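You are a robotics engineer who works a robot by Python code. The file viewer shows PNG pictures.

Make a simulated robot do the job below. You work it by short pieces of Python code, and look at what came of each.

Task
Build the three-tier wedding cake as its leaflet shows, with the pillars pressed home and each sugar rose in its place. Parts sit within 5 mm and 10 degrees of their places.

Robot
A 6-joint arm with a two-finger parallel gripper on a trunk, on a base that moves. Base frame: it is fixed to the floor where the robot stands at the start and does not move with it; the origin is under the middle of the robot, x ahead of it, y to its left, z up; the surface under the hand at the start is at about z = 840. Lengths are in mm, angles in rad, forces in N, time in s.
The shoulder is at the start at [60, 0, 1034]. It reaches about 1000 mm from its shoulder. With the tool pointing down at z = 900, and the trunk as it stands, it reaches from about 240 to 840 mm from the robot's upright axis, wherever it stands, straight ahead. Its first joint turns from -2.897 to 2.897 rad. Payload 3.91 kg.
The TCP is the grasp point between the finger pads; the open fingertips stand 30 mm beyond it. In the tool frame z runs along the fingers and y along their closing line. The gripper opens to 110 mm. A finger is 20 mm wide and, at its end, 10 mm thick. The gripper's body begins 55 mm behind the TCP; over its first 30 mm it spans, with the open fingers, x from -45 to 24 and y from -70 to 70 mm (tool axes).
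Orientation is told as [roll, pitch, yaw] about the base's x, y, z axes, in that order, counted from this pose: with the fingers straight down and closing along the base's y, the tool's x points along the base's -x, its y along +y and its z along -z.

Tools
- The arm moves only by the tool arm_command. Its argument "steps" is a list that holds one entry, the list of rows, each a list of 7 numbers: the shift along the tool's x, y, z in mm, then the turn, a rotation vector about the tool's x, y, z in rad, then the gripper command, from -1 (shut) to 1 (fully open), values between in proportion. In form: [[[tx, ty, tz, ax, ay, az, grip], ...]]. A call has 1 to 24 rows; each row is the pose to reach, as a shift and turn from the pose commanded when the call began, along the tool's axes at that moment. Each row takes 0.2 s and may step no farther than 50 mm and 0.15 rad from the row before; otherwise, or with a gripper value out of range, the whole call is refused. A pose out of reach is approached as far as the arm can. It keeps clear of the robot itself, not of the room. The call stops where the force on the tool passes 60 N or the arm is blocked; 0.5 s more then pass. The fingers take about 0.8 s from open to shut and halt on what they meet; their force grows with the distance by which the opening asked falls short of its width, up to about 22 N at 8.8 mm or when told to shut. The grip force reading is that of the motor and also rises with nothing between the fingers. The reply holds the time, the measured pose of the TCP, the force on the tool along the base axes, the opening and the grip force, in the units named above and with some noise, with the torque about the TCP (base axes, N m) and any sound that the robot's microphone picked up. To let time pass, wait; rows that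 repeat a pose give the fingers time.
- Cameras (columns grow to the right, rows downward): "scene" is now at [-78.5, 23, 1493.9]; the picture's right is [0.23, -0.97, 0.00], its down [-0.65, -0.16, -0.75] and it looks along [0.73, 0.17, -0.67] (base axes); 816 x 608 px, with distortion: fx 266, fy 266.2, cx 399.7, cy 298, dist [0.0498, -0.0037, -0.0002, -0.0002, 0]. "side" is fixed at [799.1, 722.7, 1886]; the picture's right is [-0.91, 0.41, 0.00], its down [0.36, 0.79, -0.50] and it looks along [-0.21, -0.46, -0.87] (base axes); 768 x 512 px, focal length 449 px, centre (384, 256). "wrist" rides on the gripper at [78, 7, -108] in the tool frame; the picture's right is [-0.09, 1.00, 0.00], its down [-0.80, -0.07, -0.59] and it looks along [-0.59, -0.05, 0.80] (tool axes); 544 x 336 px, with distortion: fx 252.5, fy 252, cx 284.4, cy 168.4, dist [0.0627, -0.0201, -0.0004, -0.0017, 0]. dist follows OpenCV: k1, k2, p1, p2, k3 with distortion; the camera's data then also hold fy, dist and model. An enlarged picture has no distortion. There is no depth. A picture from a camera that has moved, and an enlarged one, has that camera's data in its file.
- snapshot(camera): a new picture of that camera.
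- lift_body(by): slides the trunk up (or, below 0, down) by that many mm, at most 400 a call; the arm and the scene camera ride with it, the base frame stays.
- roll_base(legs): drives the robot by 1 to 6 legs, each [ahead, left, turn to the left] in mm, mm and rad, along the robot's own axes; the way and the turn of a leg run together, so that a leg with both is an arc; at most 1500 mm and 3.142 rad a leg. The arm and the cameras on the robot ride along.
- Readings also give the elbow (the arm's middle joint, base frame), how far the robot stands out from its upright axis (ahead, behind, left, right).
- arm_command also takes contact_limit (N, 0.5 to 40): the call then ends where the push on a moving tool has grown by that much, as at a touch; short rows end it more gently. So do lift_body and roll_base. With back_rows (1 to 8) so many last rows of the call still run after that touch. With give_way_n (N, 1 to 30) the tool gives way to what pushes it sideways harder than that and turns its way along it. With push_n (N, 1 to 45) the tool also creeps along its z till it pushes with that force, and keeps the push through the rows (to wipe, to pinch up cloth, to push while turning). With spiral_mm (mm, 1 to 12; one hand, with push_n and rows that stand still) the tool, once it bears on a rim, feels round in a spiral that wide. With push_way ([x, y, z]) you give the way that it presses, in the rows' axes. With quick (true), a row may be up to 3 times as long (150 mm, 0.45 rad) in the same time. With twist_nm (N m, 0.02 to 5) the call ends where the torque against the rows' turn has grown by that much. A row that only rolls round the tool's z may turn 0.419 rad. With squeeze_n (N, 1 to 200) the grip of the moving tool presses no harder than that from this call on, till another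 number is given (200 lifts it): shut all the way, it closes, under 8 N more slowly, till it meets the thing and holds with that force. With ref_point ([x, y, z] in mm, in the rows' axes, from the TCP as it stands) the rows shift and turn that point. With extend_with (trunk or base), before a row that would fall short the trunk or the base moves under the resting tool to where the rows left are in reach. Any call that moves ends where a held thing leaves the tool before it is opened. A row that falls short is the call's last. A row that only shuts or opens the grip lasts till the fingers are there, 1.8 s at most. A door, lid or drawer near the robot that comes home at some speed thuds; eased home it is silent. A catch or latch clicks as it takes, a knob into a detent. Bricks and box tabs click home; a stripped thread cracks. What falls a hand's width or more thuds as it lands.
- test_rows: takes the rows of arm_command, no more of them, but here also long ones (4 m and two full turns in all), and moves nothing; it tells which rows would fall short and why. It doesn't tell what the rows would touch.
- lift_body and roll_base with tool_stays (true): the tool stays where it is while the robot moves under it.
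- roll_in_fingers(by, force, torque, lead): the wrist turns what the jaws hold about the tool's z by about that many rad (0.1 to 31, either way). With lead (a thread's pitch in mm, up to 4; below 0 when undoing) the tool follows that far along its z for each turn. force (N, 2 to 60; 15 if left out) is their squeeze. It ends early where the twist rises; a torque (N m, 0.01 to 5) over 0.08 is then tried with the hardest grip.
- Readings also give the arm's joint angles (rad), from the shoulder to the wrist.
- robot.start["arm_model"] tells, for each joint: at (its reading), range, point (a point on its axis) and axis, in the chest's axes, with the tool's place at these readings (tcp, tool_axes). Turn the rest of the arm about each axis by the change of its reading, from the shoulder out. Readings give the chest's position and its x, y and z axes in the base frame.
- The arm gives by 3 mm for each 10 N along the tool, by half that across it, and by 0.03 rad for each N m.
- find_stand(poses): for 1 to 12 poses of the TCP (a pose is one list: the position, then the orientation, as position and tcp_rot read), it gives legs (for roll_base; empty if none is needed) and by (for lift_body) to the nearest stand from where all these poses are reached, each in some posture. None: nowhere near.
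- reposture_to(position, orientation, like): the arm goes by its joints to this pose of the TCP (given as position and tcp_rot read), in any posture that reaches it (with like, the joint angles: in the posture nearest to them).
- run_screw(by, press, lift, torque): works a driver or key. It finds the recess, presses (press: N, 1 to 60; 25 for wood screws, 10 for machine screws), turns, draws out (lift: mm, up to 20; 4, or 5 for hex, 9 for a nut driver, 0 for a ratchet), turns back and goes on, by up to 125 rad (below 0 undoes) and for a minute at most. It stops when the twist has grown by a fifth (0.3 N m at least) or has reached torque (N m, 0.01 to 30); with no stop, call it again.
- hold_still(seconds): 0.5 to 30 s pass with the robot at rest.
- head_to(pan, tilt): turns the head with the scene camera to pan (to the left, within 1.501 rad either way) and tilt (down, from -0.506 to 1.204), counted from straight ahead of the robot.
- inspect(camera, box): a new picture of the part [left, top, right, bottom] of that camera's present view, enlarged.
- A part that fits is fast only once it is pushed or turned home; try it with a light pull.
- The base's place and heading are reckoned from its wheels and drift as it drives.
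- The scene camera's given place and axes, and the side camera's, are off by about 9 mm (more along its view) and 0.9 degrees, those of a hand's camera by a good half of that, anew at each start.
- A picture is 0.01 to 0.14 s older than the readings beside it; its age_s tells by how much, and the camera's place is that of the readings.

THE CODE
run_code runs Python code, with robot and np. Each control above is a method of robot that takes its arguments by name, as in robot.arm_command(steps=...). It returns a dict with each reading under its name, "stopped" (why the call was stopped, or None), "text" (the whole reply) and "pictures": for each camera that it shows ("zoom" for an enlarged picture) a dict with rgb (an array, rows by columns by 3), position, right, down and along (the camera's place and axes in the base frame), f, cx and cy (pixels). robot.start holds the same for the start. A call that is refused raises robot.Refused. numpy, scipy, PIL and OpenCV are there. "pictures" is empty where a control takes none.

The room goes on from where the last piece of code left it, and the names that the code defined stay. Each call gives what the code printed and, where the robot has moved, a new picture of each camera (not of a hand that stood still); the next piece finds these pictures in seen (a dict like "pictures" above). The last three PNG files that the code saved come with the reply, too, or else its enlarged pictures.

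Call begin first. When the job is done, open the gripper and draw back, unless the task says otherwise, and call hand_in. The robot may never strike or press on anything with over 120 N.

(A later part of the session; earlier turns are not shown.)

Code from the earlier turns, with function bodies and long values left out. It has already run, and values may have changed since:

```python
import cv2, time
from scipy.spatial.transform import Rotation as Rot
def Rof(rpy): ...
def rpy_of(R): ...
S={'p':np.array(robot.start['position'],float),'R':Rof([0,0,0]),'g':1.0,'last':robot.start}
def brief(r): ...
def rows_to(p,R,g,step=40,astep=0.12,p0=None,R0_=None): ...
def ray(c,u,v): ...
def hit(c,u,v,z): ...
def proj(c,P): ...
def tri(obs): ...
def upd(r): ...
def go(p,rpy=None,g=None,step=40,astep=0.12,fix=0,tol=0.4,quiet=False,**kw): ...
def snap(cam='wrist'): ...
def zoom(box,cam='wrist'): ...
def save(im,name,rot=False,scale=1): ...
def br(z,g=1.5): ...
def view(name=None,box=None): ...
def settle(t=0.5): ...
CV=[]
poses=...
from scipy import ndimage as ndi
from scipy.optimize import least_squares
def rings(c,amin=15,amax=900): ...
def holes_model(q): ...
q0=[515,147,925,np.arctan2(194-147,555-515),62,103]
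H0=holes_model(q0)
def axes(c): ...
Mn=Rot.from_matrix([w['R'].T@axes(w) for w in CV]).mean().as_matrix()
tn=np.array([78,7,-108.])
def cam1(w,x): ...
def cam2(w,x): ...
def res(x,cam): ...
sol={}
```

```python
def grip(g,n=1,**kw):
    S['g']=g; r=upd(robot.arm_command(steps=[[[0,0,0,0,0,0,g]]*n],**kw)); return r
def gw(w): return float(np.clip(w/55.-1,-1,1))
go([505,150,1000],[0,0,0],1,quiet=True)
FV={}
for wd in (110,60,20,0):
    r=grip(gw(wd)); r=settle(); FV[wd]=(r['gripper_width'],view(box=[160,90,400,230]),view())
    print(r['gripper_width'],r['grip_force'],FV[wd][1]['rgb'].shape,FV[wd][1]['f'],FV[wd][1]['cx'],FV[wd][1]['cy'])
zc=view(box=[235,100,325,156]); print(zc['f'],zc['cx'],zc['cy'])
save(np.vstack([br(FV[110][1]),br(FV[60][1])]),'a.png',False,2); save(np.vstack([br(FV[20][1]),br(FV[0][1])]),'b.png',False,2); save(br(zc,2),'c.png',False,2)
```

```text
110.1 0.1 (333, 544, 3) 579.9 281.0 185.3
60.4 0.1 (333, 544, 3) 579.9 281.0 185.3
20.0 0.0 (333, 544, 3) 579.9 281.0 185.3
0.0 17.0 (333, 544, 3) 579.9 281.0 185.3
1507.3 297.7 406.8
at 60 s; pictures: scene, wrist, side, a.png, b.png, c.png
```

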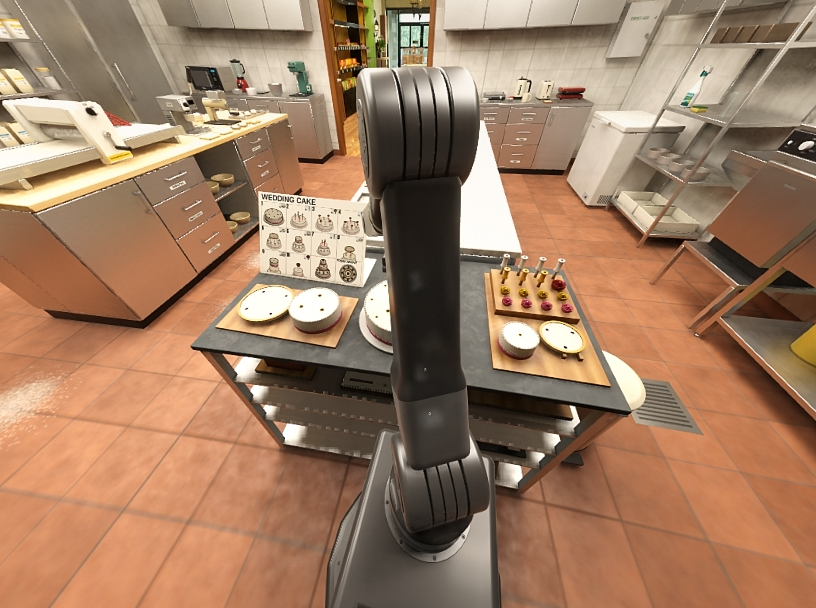

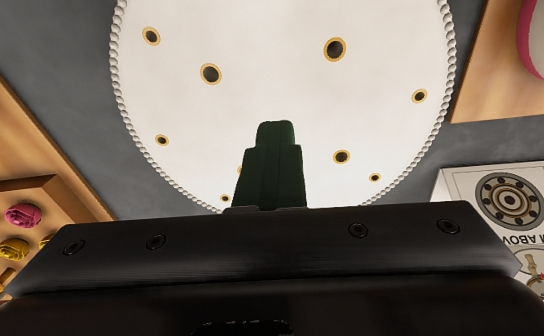

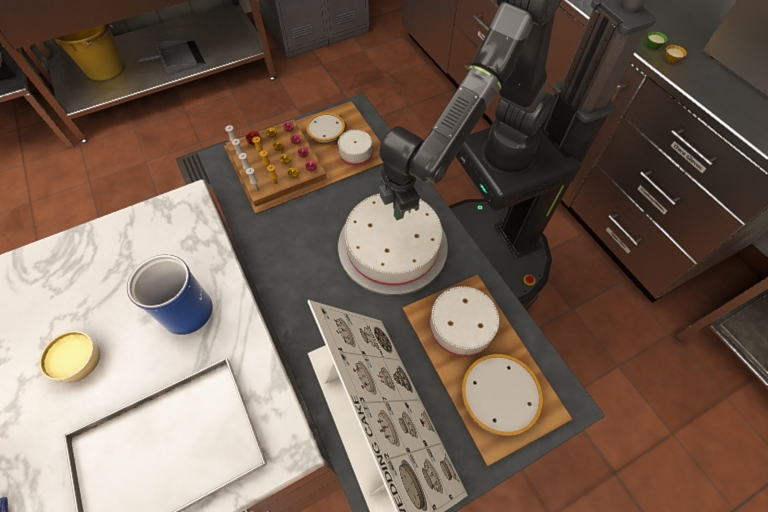

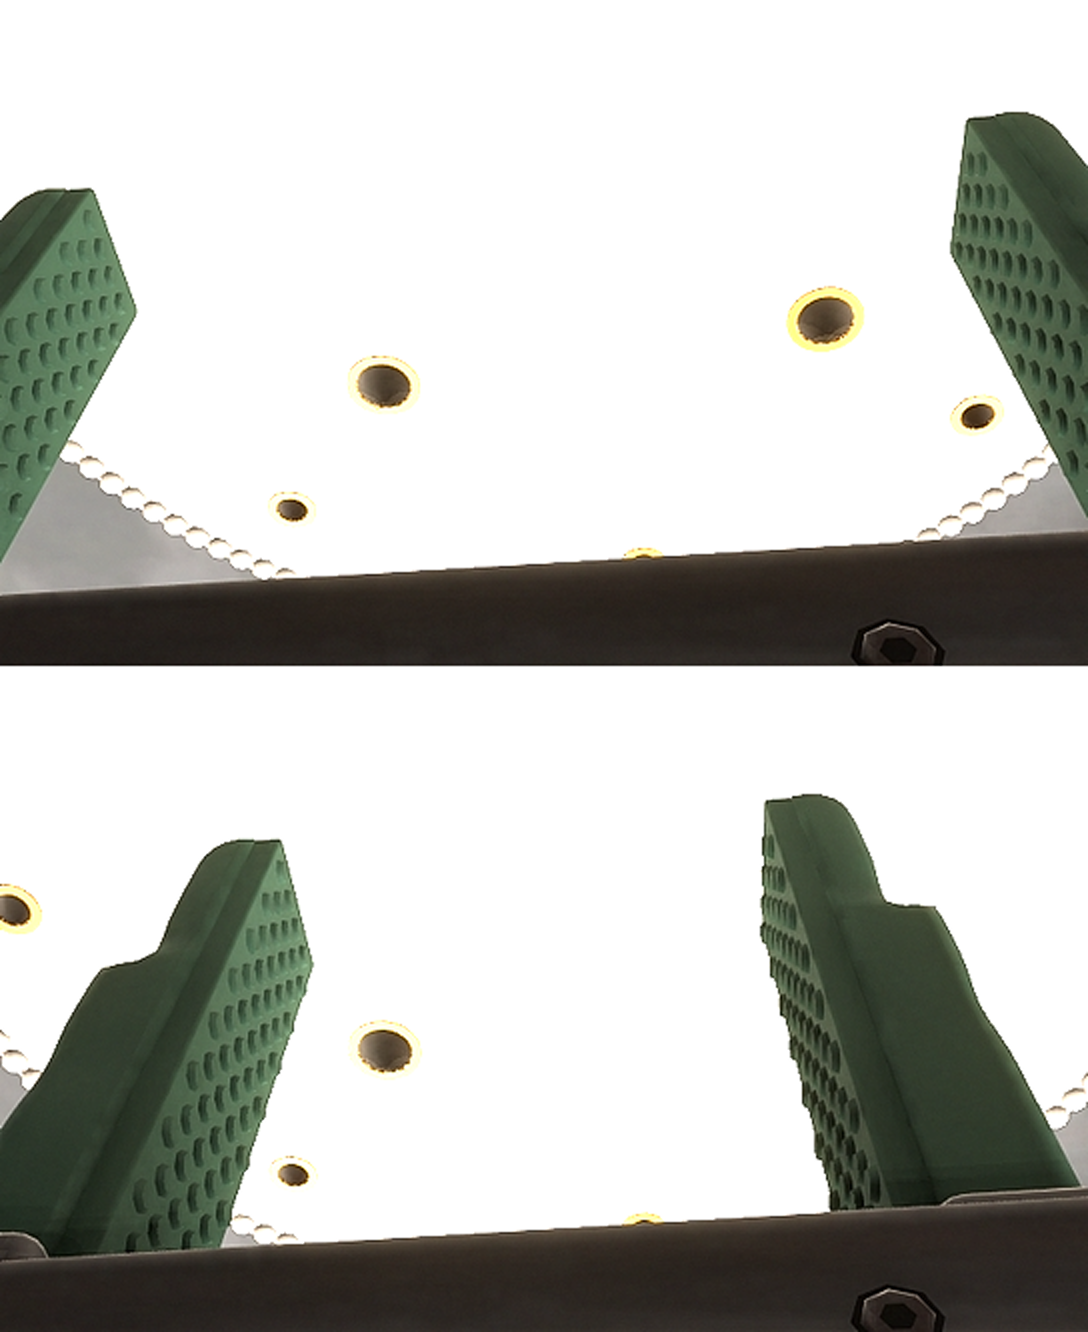

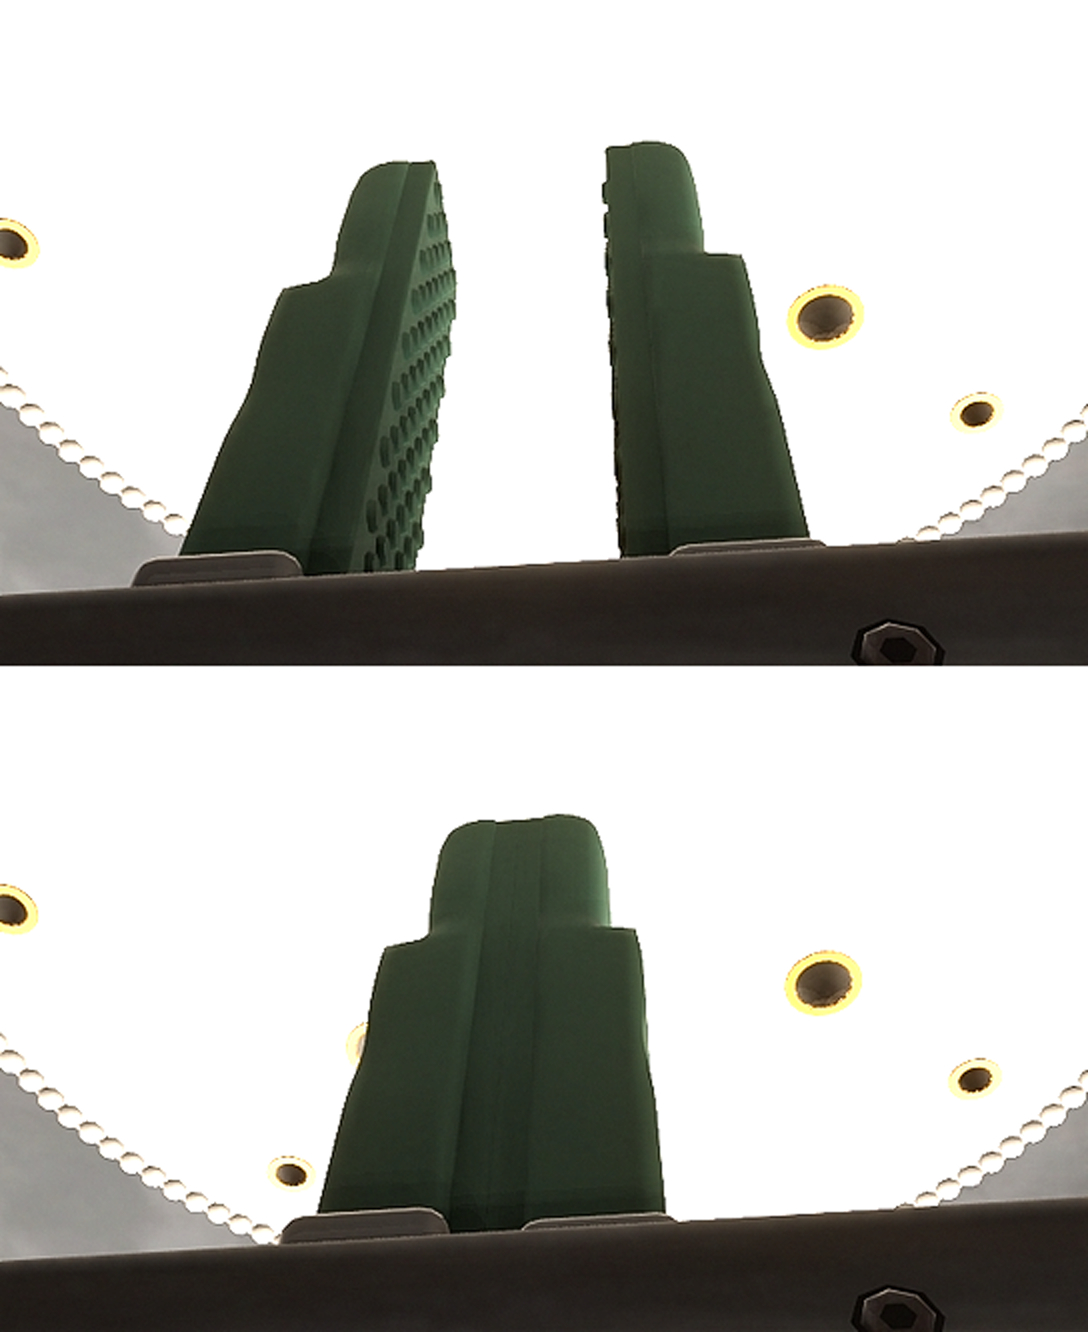

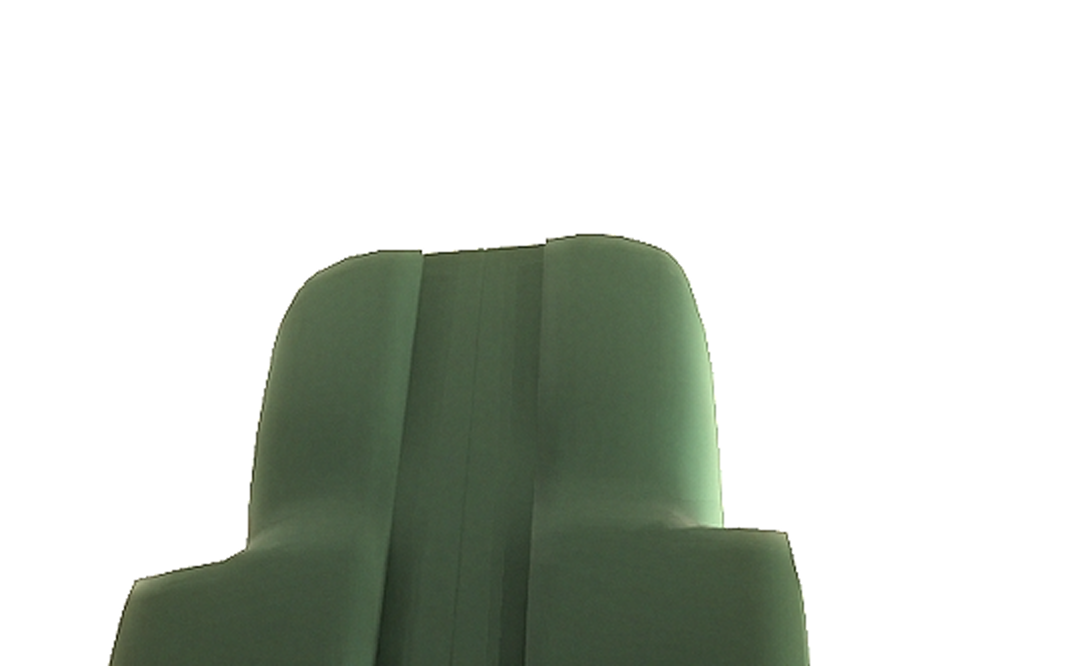

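```python
FT=[(110.1,1,-1,92,189),(110.1,-1,-1,136,311),(110.1,1,1,968,119),(110.1,-1,1,951,252),(60.4,1,-1,279,174),(60.4,-1,-1,312,299),(60.4,1,1,766,134),(60.4,-1,1,762,266),(20,1,-1,433,161),(20,1,1,608,148)]
zf=FV[110][1]
def toolcam(c,x):
    d=dict(c); d['p']=np.zeros(3); d['R']=np.eye(3); return cam2(d,x)
tc=toolcam(zf,sol['cam2'])
for wd,sx,sy,u,v in FT:
    print(wd,sx,sy,hit(tc,u/2-.25,v/2-.25,30).round(2))
def res2(x):
    o=[res(x,cam2)]
    tc=toolcam(zf,x)
    for wd,sx,sy,u,v in FT:
        o.append(2*(proj(tc,[sx*x[12],sy*(wd/2+x[13]),x[14]])[0]-[u/2-.25,v/2-.25]))
    o.append([(x[14]-30)*1.0])
    return np.concatenate(o)
s=least_squares(res2,np.r_[sol['cam2'],10,0,30]); print(s.x,np.sqrt(np.mean(s.fun**2)),s.fun[-21:].round(1))
```

```text
110.1 1 -1 [  7.13 -57.88  30.  ]
110.1 -1 -1 [-12.22 -57.8   30.  ]
110.1 1 1 [ 8.02 56.32 30.  ]
110.1 -1 1 [-11.53  56.45  30.  ]
60.4 1 -1 [  7.33 -32.71  30.  ]
60.4 -1 -1 [-12.19 -32.42  30.  ]
60.4 1 1 [ 7.98 30.8  30.  ]
60.4 -1 1 [-11.74  30.71  30.  ]
20 1 -1 [  7.59 -12.3   30.  ]
20 1 1 [ 7.63 10.51 30.  ]
[ -3.6627   4.8668   1.8871   0.0008  -0.0045  -0.0028 518.5969 151.3906 918.5372   0.8841  62.1572 103.1655   9.6099   1.0312  29.0342] 0.6363850360139419 [-0.7 -0.6  0.4  0.4 -0.7 -0.  -0.5  0.  -0.  -0.4 -0.7 -0.4  0.7  0.9  2.5 -0.4  1.1  0.3 -1.6 -0.4 -1. ]
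at 60 s; pictures: none, as the robot has not moved
```

```python
XC=s.x[:6].copy(); QC=s.x[6:12].copy()
_view=view
def look(box=None):
    return cam2(_view(box=box),XC)
go([505,100,1080],[0,0,0],1,quiet=True)
TV=[]
for p,o in [([690,-260,1060],[0,0,0]),([700,-190,1030],[0,-0.15,0]),([680,-320,1040],[0,-0.15,0]),([640,-260,1040],[0,0.2,0])]:
    go(p,o,1); settle(); TV.append(look())
save(np.vstack([TV[0]['rgb'],TV[1]['rgb']]),'a.png',False,2);save(np.vstack([TV[2]['rgb'],TV[3]['rgb']]),'b.png',False,2)
```

```text
t 64.4 pos [691.5, -263.5, 1060.3] rot [0.009, -0.002, -0.006] F [0.6, -0.3, -0.1] T [-0.02, -0.01, 0.01] w 109.5 gf 0.1 stop None
t 65.9 pos [698.5, -188.0, 1029.4] rot [-0.002, -0.148, 0.004] F [-0.2, 0.5, 0.4] T [0.0, -0.01, 0.02] w 109.5 gf 0.0 stop None
t 67.7 pos [680.6, -320.0, 1037.9] rot [0.004, -0.148, 0.004] F [0.2, -0.2, -0.2] T [0.0, 0.0, 0.04] w 109.5 gf 0.1 stop None
t 69.3 pos [638.4, -259.8, 1043.2] rot [-0.001, 0.192, -0.006] F [-0.3, -0.7, 0.8] T [-0.01, 0.02, 0.02] w 109.5 gf 0.1 stop None
at 70 s; pictures: scene, wrist, side, a.png, b.png
```

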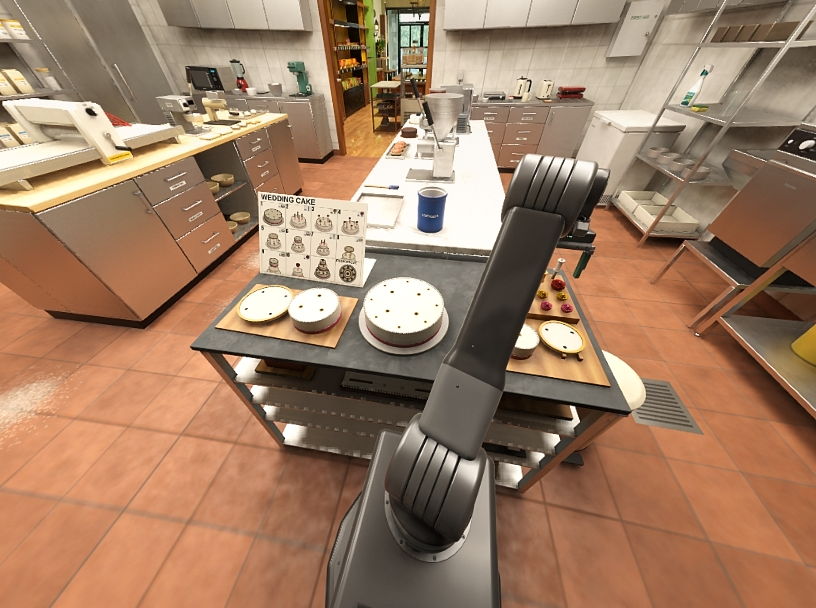

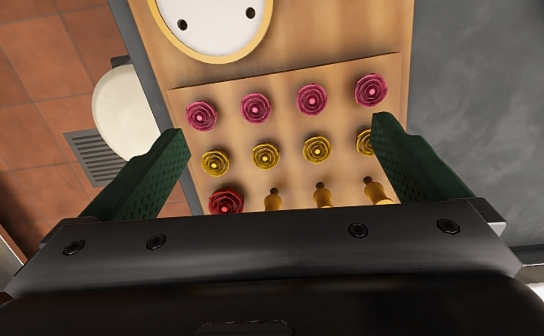

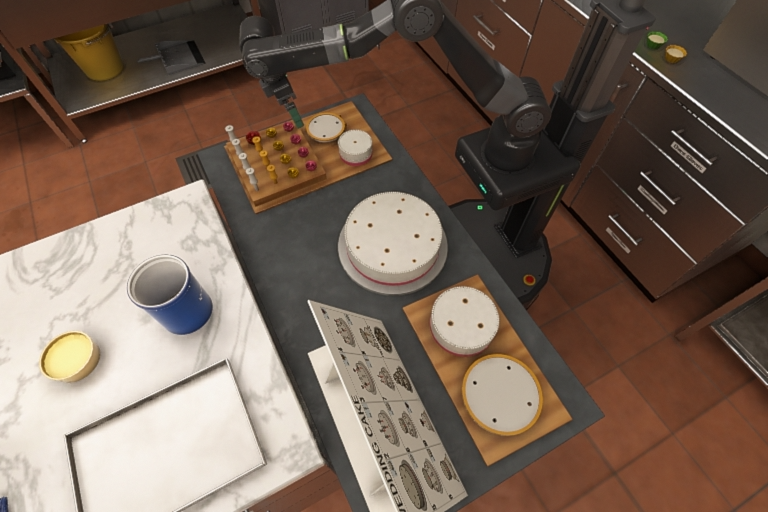

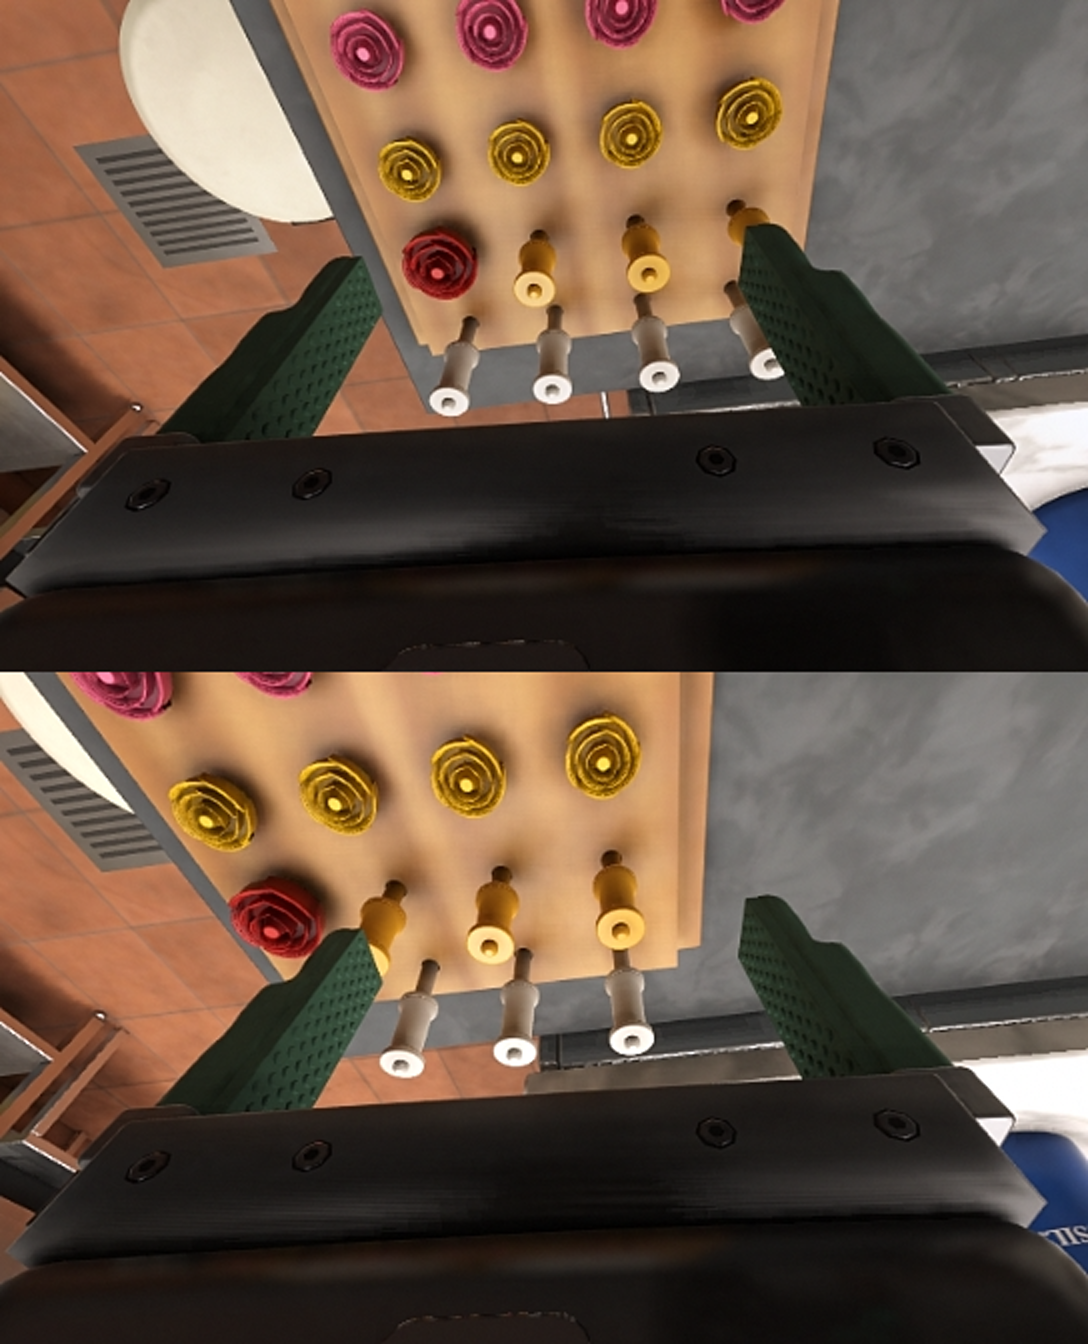

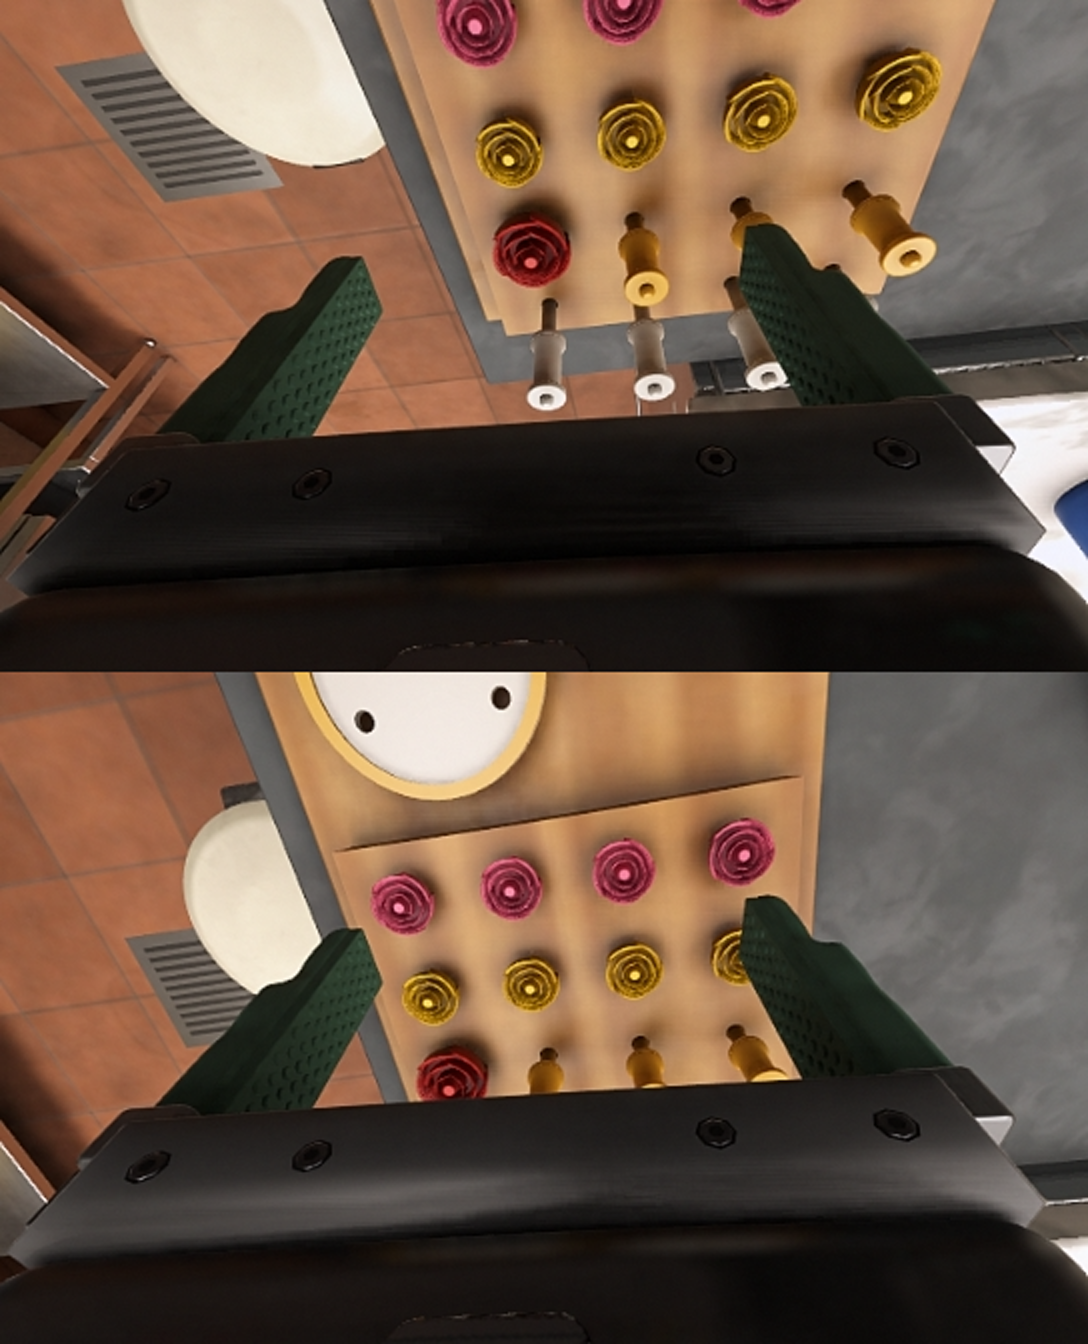

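```python
def T2(*obs):
    return tri([(TV[i],u/2-.25,(v-(672 if i in(1,3) else 0))/2-.25) for i,u,v in obs])
pts={'W4':T2((0,449,399),(2,546,395)),'W3':T2((0,552,386),(1,401,1062),(2,654,384)),'W2':T2((0,659,374),(1,515,1050),(2,766,374)),
'G3':T2((0,535,287),(2,646,288)),'G2':T2((0,648,272),(1,490,944)),'G1':T2((1,621,928),(2,908,255)),
'Y4':T2((0,407,174),(1,206,821),(2,508,160),(3,427,1002)),'Y3':T2((0,517,158),(1,334,804),(2,632,142),(3,530,989)),'Y2':T2((0,631,139),(1,467,785),(2,764,121),(3,635,974)),'Y1':T2((0,751,118),(1,603,764),(2,905,98)),
'P4':T2((0,363,52),(2,474,27),(3,399,907)),'P3':T2((0,491,32),(3,510,891)),'P2':T2((0,622,7),(3,624,874)),'R':T2((0,437,273),(1,271,932),(2,531,262),(3,448,1091)),
'hW3':T2((0,555,312),(1,430,966)),'hG2':T2((0,638,222),(1,501,875),(2,740,206),(3,641,1042)),'hG1':T2((0,737,207),(1,611,859),(2,854,190),(3,736,1031))}
for k,v in pts.items(): print(k,v[0].round(1),v[1])
print('W1',hit(TV[1],631/2,(1038-672)/2,pts['W3'][0][2]))
print('flange dia',np.linalg.norm(hit(TV[1],609/2,(1039-672)/2,pts['W3'][0][2])-hit(TV[1],653/2,(1037-672)/2,pts['W3'][0][2])))
print('rose dia',np.linalg.norm(hit(TV[1],566/2,(760-672)/2,885)-hit(TV[1],641/2,(753-672)/2,885)))
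for k in ('W4','W3'):
  for pit in (0,-0.2,-0.4):
    print(k,pit,robot.test_rows(steps=[rows_to(pts[k][0]+[0,0,-5],Rof([0,pit,0]),1,step=4000,astep=7)+rows_to(pts[k][0]+[0,0,50],Rof([0,pit,0]),1,step=4000,astep=7)])['text'])
```

```text
W4 [ 810.  -338.4  955.5] [0.27, 0.27]
W3 [ 805.8 -278.9  956. ] [0.39, 0.32, 0.18]
W2 [ 804.2 -219.5  954.5] [0.58, 0.02, 0.58]
G3 [ 751.4 -282.3  939.1] [0.73, 0.73]
G2 [ 747.9 -223.1  938.4] [0.02, 0.02]
G1 [ 744.6 -163.2  938.3] [0.2, 0.2]
Y4 [ 700.1 -345.3  897.8] [0.55, 0.18, 0.68, 1.14]
Y3 [ 696.6 -285.9  898.1] [0.36, 0.1, 0.52, 0.79]
Y2 [ 693.  -226.3  897.3] [0.46, 0.08, 0.68, 1.04]
Y1 [ 689.4 -167.3  898.1] [0.2, 0.33, 0.31]
P4 [ 644.8 -349.1  896.3] [0.52, 1.13, 0.83]
P3 [ 642.5 -290.6  886.4] [0.5, 0.5]
P2 [ 638.4 -229.1  888.3] [0.32, 0.32]
R [ 755.5 -341.9  905.8] [0.3, 0.28, 0.37, 0.92]
hW3 [ 807.2 -278.9  878.3] [0.32, 0.32]
hG2 [ 747.4 -222.7  878.4] [1.25, 0.49, 1.18, 0.86]
hG1 [ 743.6 -163.7  878.7] [0.44, 0.42, 0.89, 0.54]
W1 [ 799.0811 -160.0715  955.9618]
flange dia 21.812790431506897
rose dia 33.06248791737476
W4 0 would fall short: row 1, 2 (row 1: joint 3 at its end (1 is at the shoulder); short by 63.0 mm and 0.052 rad; no clear posture reaches the last pose from here; it does with the base 200.0 mm ahead and 0.0 to the left; with extend_with the robot looks for a place from which the rows are in reach)
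W4 -0.2 would fall short: row 2 (row 2: joint 3 at its end (1 is at the shoulder); short by 55.0 mm and 0.0 rad; no clear posture reaches the last pose from here; it does with the base 100.0 mm ahead and 0.0 to the left; it does with the tool turned by [0.0, -0.524, 0.0] rad about the base axes; with extend_with the robot looks for a place from which the rows are in reach)
W4 -0.4 every row is in reach
W3 0 would fall short: row 1, 2 (row 1: joint 3 at its end (1 is at the shoulder); short by 25.0 mm and 0.017 rad; no clear posture reaches the last pose from here; it does with the base 100.0 mm ahead and 0.0 to the left; it does with the tool turned by [0.0, -0.524, 0.0] rad about the base axes; with extend_with the robot looks for a place from which the rows are in reach)
W3 -0.2 every row is in reach
W3 -0.4 every row is in reach
at 70 s; pictures: scene, wrist, side
```

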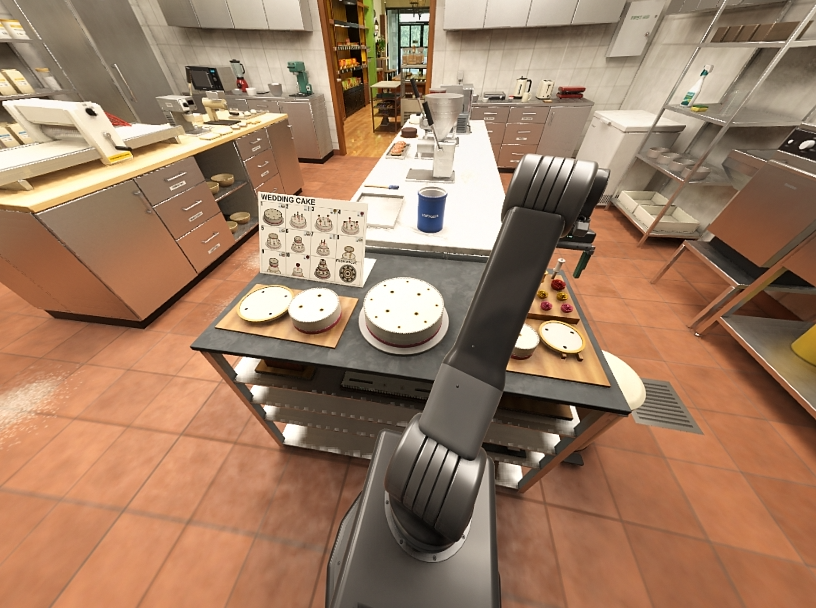

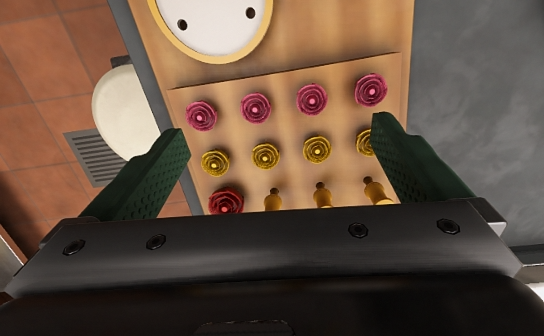

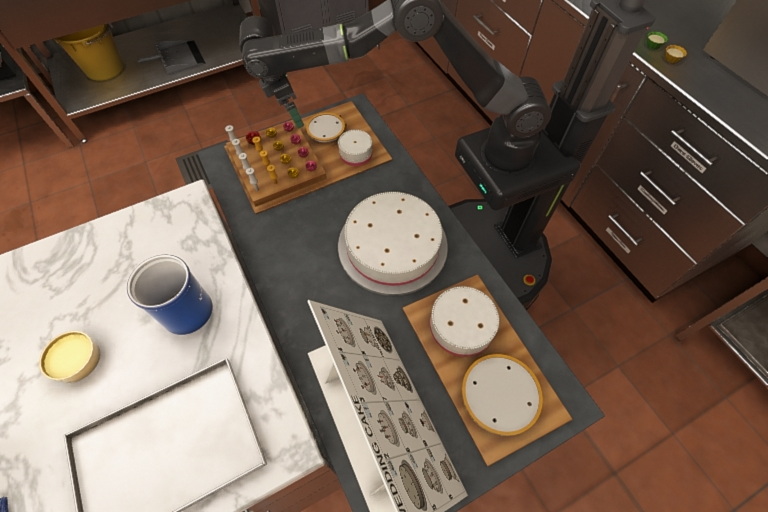

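```python
print(hit(seen['scene'],630,410,840),hit(seen['scene'],192,347,840),hit(seen['scene'],410,374,840))
go([560,-100,1120],[0,0,0],1,quiet=True)
r=upd(robot.lift_body(by=80)); brief(r)
r=upd(robot.roll_base(legs=[[0,-220,0]])); print(r['text'])
for P in ([810,-338,950],[810,-338,1010],[799,-160,1010],[580,220,960]):
    print(robot.test_rows(steps=[rows_to(P,Rof([0,0,0]),1,step=4000,astep=7)])['text'])
```

```text
[ 367.3801 -449.8677  840.    ] [276.6965 745.6649 840.    ] [332.8766  90.5917 840.    ]
t 73.3 pos [561.1, -100.7, 1196.2] rot [-0.004, 0.004, 0.0] F [0.7, 0.0, -0.1] T [-0.04, -0.02, -0.01] w 109.5 gf 0.0 stop None
clock: 75.6
position: [562.7, -314.8, 1197.6]
tcp_rot: [-0.004, 0.004, 0.002]
force: [0.2, -0.8, 0.1]
wrist_torque: [-0.04, -0.02, -0.04]
gripper_width: 109.5
grip_force: 0.0
joint angles: [0.068, 0.496, 0.0, 1.253, -0.003, 1.395, -0.068]
elbow: [220.7, -225.5, 1516.1]
trunk travel left (down, up): [-529.0, 11.0]
robot x, y, heading: [-1.7, -217.9, 0.002]
stands out: [607.0, 280.0, 280.0, 280.0]
chest position: [2.4, -217.8, 1113.5]
chest axes: [[1.0, 0.0029, -0.0011], [-0.0029, 1.0, 0.0001], [0.0011, -0.0001, 1.0]]
head pan, tilt: [0.236, 0.728]
every row is in reach
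every row is in reach
every row is in reach
every row is in reach
at 76 s; pictures: scene, wrist, side
```

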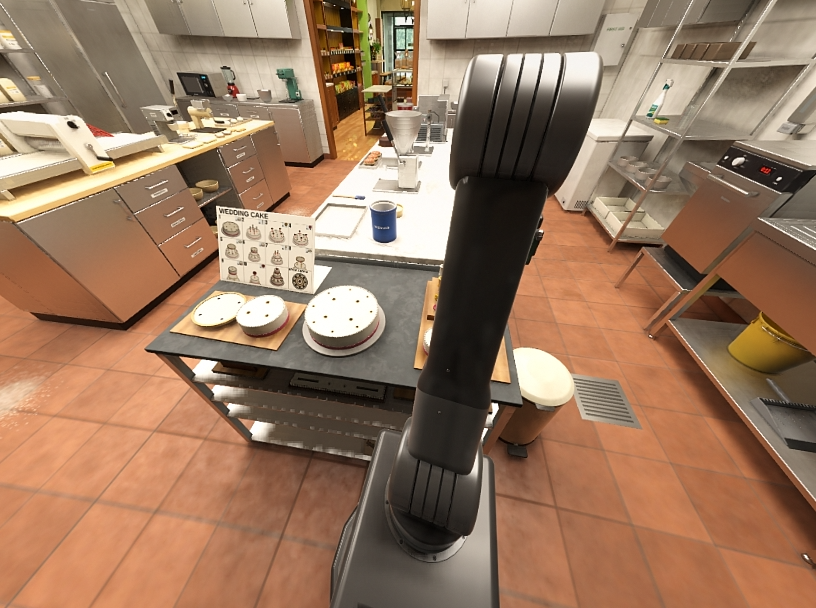

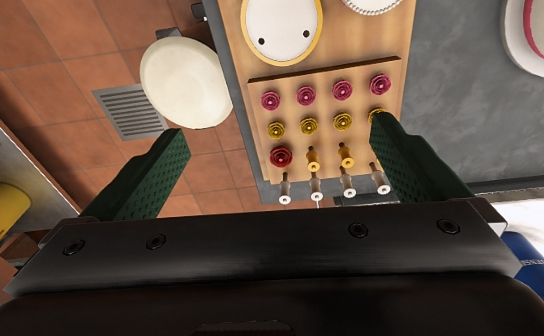

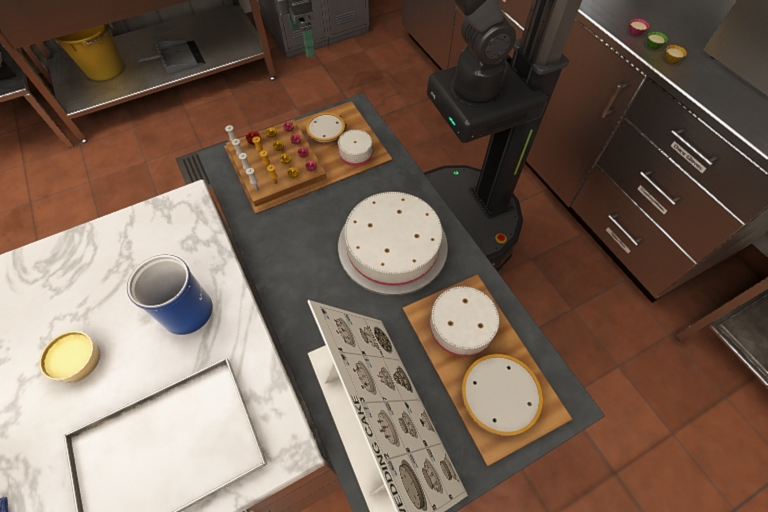

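```python
def match(c,H,thr=12):
    ob=[]
    for u,v,a in rings(c):
        P=hit(c,u,v,H[0,2]); d=np.linalg.norm(H-P,axis=1)
        if d.min()<thr: ob.append((d.argmin(),u,v))
    return np.array(ob)
def fit_cake(vs,q,fixz=False,thr=12):
    obs=[match(c,holes_model(q),thr) for c in vs]
    def f(x):
        H=holes_model([x[0],x[1],x[2],x[3],q[4],q[5]])
        return np.concatenate([(proj(c,H[o[:,0].astype(int)])-o[:,1:]).ravel() for c,o in zip(vs,obs) if len(o)]+[[(x[2]-q[2])*(10 if fixz else 0.01)]])
    s=least_squares(f,q[:4]); print('cake',s.x.round(3),'rms',np.sqrt(np.mean(s.fun**2)).round(2),[len(o) for o in obs])
    return np.r_[s.x,q[4:]]
vs=[]
for p,o in [([490,150,1050],[0,0,0]),([490,170,1020],[0,0.1,0.5]),([520,130,1030],[0,0.1,-0.3])]:
    go(p,o,1,quiet=True); settle(); vs.append(look()); fit_cake(vs[-1:],QC)
QC=fit_cake(vs,QC)
go([700,-100,1060],[0,0,0.06],gw(50),quiet=True)
go([799,-160,1020],[0,0,0.06],gw(50),fix=2); settle()
w1=look(); z1=look([200,40,380,160]); save(z1,'a.png',False,2)
print(proj(z1,[799,-160,955.5])*2)
```

```text
cake [518.995 155.799 919.384   0.882] rms 0.1 [10]
cake [518.945 154.901 918.416   0.887] rms 0.12 [6]
cake [519.02  154.84  918.487   0.888] rms 0.14 [8]
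cake [519.037 155.164 918.7     0.886] rms 0.39 [10, 6, 8]
t 89.2 pos [801.2, -161.4, 1020.4] rot [0.002, 0.002, 0.06] F [0.1, 1.0, -0.1] T [0.0, -0.01, -0.02] w 50.2 gf 0.1 stop None
[[484.1675 378.0605]]
at 90 s; pictures: scene, wrist, side, a.png
```

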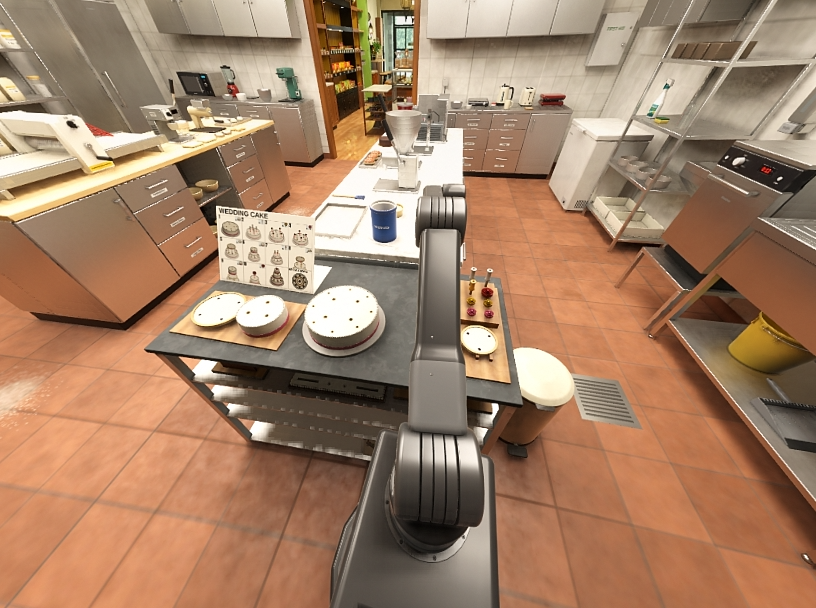

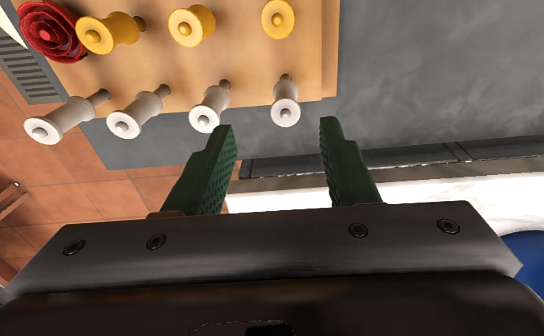

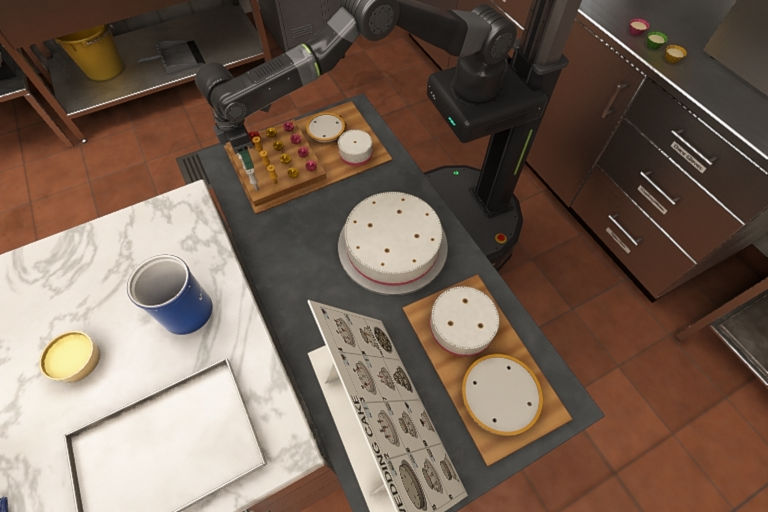

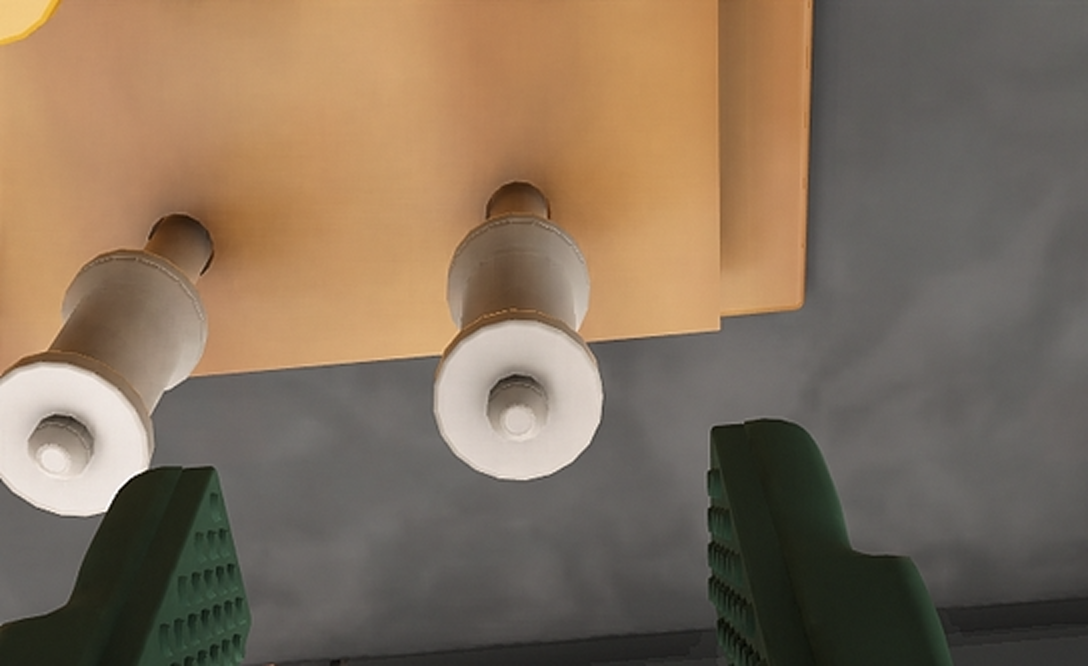

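```python
def P2(z,u,v,zz): return hit(z,u/2-.25,v/2-.25,zz)
print(P2(z1,519,400,955.5), np.linalg.norm(P2(z1,435,404,955.5)-P2(z1,604,395,955.5)), P2(z1,518,210,878.4))
def rel(d,rv=(0,0,0),n=1,**kw):
    d=S['R'].T@np.array(d,float); rv=S['R'].T@np.array(rv,float)
    rows=[list(d*(i+1)/n)+list(rv*(i+1)/n)+[S['g']] for i in range(n)]
    return upd(robot.arm_command(steps=[rows],**kw))
for d in [(0,0,0),(0,0,0),(1,0,0),(1,0,0),(1,0,0),(1,0,0),(-1,0,0),(-1,0,0),(-1,0,0),(-1,0,0),(0,1,0),(0,1,0),(0,1,0),(0,-1,0),(0,-1,0),(0,-1,0),(0,0,5),(0,0,5),(0,0,-5),(0,0,-5)]:
    p0=S['p'].copy(); r=rel(d); p1=S['p'].copy(); r=settle(); print(d,(p1-p0).round(1),(S['p']-p0).round(1),r['position'],r['tcp_rot'])
```

```text
[ 802.0365 -155.702   955.5   ] 21.770410235619476 [ 801.2648 -155.8198  878.4   ]
(0, 0, 0) [0. 0. 0.] [0.  0.  0.1] [801.0, -161.0, 1020.3] [0.002, 0.002, 0.06]
(0, 0, 0) [0. 0. 0.] [0. 0. 0.] [801.0, -161.0, 1020.3] [0.002, 0.002, 0.06]
(1, 0, 0) [ 0.2  1.1 -2. ] [ 0.4  1.3 -1.9] [801.4, -159.7, 1018.4] [0.002, 0.002, 0.06]
(1, 0, 0) [0.  0.3 0.6] [-0.1  0.3  0.8] [801.3, -159.4, 1019.2] [0.002, 0.002, 0.06]
(1, 0, 0) [ 1.6  0.  -1.1] [ 1.5  0.1 -1. ] [802.8, -159.3, 1018.2] [0.002, 0.002, 0.06]
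(1, 0, 0) [1.2 0.  0.6] [1.1 0.  0.8] [803.9, -159.3, 1019.0] [0.002, 0.002, 0.06]
(-1, 0, 0) [-1.4 -1.5 -0.6] [-1.3 -1.5 -0.6] [802.6, -160.8, 1018.4] [0.002, 0.002, 0.06]
(-1, 0, 0) [-0.5  0.7  0.4] [-0.5  0.7  0.4] [802.1, -160.1, 1018.8] [0.002, 0.002, 0.06]
(-1, 0, 0) [-0.8  1.5  0.5] [-0.8  1.5  0.3] [801.3, -158.6, 1019.1] [0.002, 0.001, 0.059]
(-1, 0, 0) [-2.3 -1.5  1.2] [-2.2 -1.4  1.2] [799.1, -160.0, 1020.3] [0.002, 0.001, 0.059]
(0, 1, 0) [ 1.5  0.1 -2. ] [ 1.6  0.1 -1.9] [800.7, -159.9, 1018.4] [0.002, 0.001, 0.059]
(0, 1, 0) [0.8 1.9 0.4] [0.8 1.9 0.4] [801.5, -158.0, 1018.8] [0.002, 0.002, 0.059]
(0, 1, 0) [-2.   1.1 -0.1] [-2.   1.  -0.1] [799.5, -157.0, 1018.7] [0.001, 0.002, 0.058]
(0, -1, 0) [ 0.1 -0.7 -1.6] [ 0.1 -0.7 -1.6] [799.6, -157.7, 1017.1] [0.001, 0.002, 0.058]
(0, -1, 0) [-1.2 -1.7  1.1] [-1.2 -1.6  1. ] [798.4, -159.3, 1018.1] [0.001, 0.002, 0.058]
(0, -1, 0) [ 0.8  1.4 -0.2] [ 0.9  1.5 -0.1] [799.3, -157.8, 1018.0] [0.001, 0.002, 0.058]
(0, 0, 5) [ 0.2 -1.4  5.7] [ 0.2 -1.4  5.7] [799.5, -159.2, 1023.7] [0.001, 0.002, 0.058]
(0, 0, 5) [-0.1 -0.2  3.6] [ 0.1 -0.2  3.4] [799.6, -159.4, 1027.1] [0.001, 0.002, 0.058]
(0, 0, -5) [ 0.7 -0.7 -2.9] [ 0.6 -0.7 -2.8] [800.2, -160.1, 1024.3] [0.001, 0.002, 0.058]
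(0, 0, -5) [-0.9  0.6 -6.5] [-0.9  0.7 -6.5] [799.3, -159.4, 1017.8] [0.001, 0.002, 0.058]
at 109 s; pictures: scene, wrist, side
```

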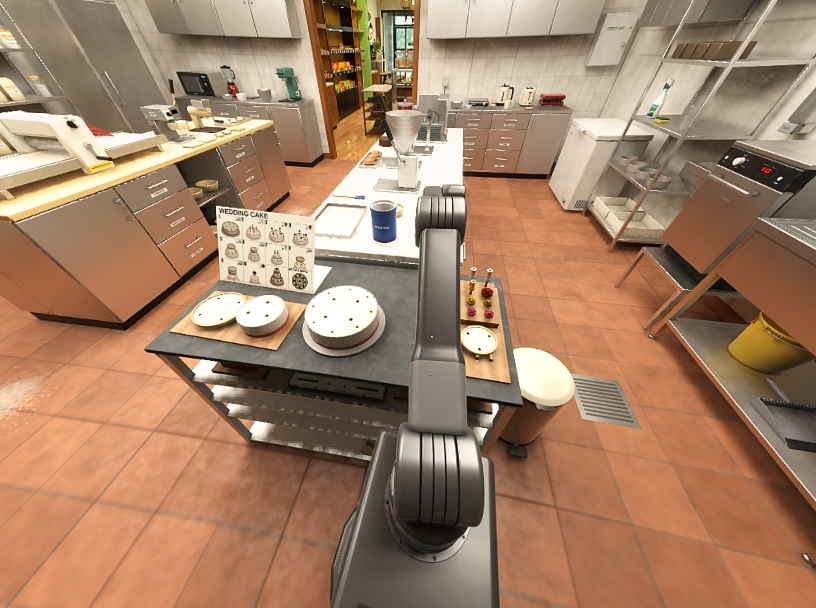

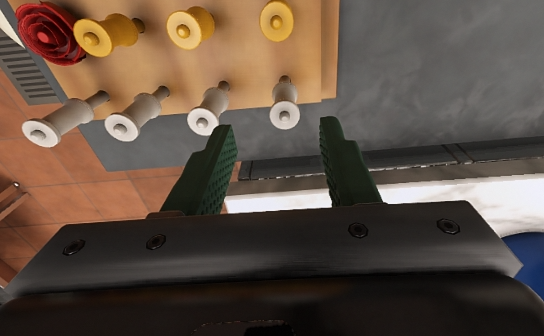

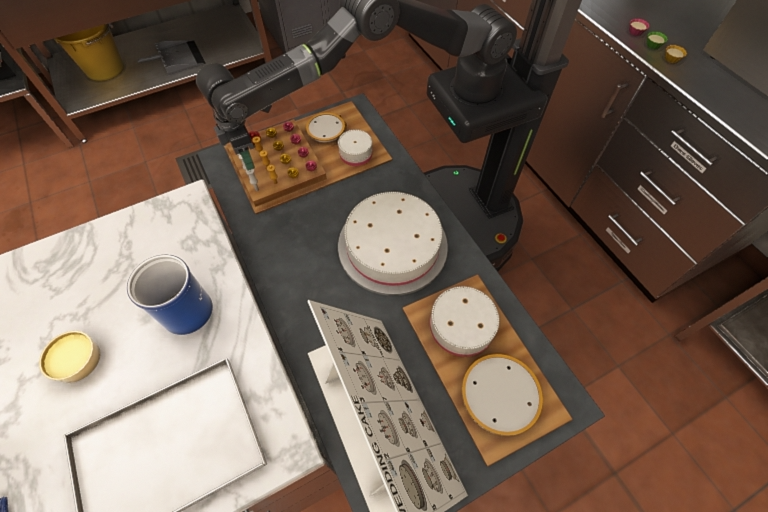

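```python
go([700,-100,1060],[0,0,0.06],1,quiet=True)
go([490,150,1030],[0,0,0.0],1,quiet=True)
H=holes_model(QC)
def pnp_t(c):
    o=match(c,H)
    def f(x):
        d=dict(c); d['position']=c['position']+x[:3]
        return (proj(d,H[o[:,0].astype(int)])-o[:,1:]).ravel()
    s=least_squares(f,np.zeros(3)); return s.x,np.sqrt(np.mean(s.fun**2))
for i in range(8):
    r=rel([0.3*(-1)**i,0,0]); settle(); raw=_view(); c=cam2(raw,XC); dx,e=pnp_t(c)
    print('read',S['p'],'true',(S['p']+dx).round(1),'d',dx.round(1),'givencam',raw['position'],e.round(2))
```

```text
read [ 488.4  149.6 1030.5] true [ 487.9  149.2 1030.5] d [-0.5 -0.4  0. ] givencam [ 412.   154.8 1138.2] 0.15
read [ 488.6  149.3 1030.5] true [ 488.1  149.  1030.6] d [-0.5 -0.3  0.1] givencam [ 412.2  154.6 1138.2] 0.14
read [ 488.3  149.5 1029.7] true [ 489.3  149.  1030.6] d [ 1.  -0.5  0.9] givencam [ 412.8  153.5 1138.9] 0.17
read [ 488.3  149.5 1029.8] true [ 489.3  149.  1030.7] d [ 1.  -0.5  0.9] givencam [ 412.8  153.5 1138.9] 0.16
read [ 488.5  149.3 1029.9] true [ 489.5  148.8 1030.8] d [ 1.  -0.5  0.9] givencam [ 413.   153.3 1139. ] 0.15
read [ 488.5  149.3 1029.8] true [ 489.5  148.8 1030.7] d [ 1.  -0.5  0.9] givencam [ 413.   153.3 1139. ] 0.16
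read [ 489.9  149.8 1032.1] true [ 489.7  148.7 1031.8] d [-0.2 -1.1 -0.3] givencam [ 413.   155.7 1140.1] 0.17
read [ 489.   150.3 1030.7] true [ 489.7  149.5 1030.9] d [ 0.7 -0.8  0.2] givencam [ 412.8  155.8 1140.7] 0.16
at 121 s; pictures: scene, wrist, side
```

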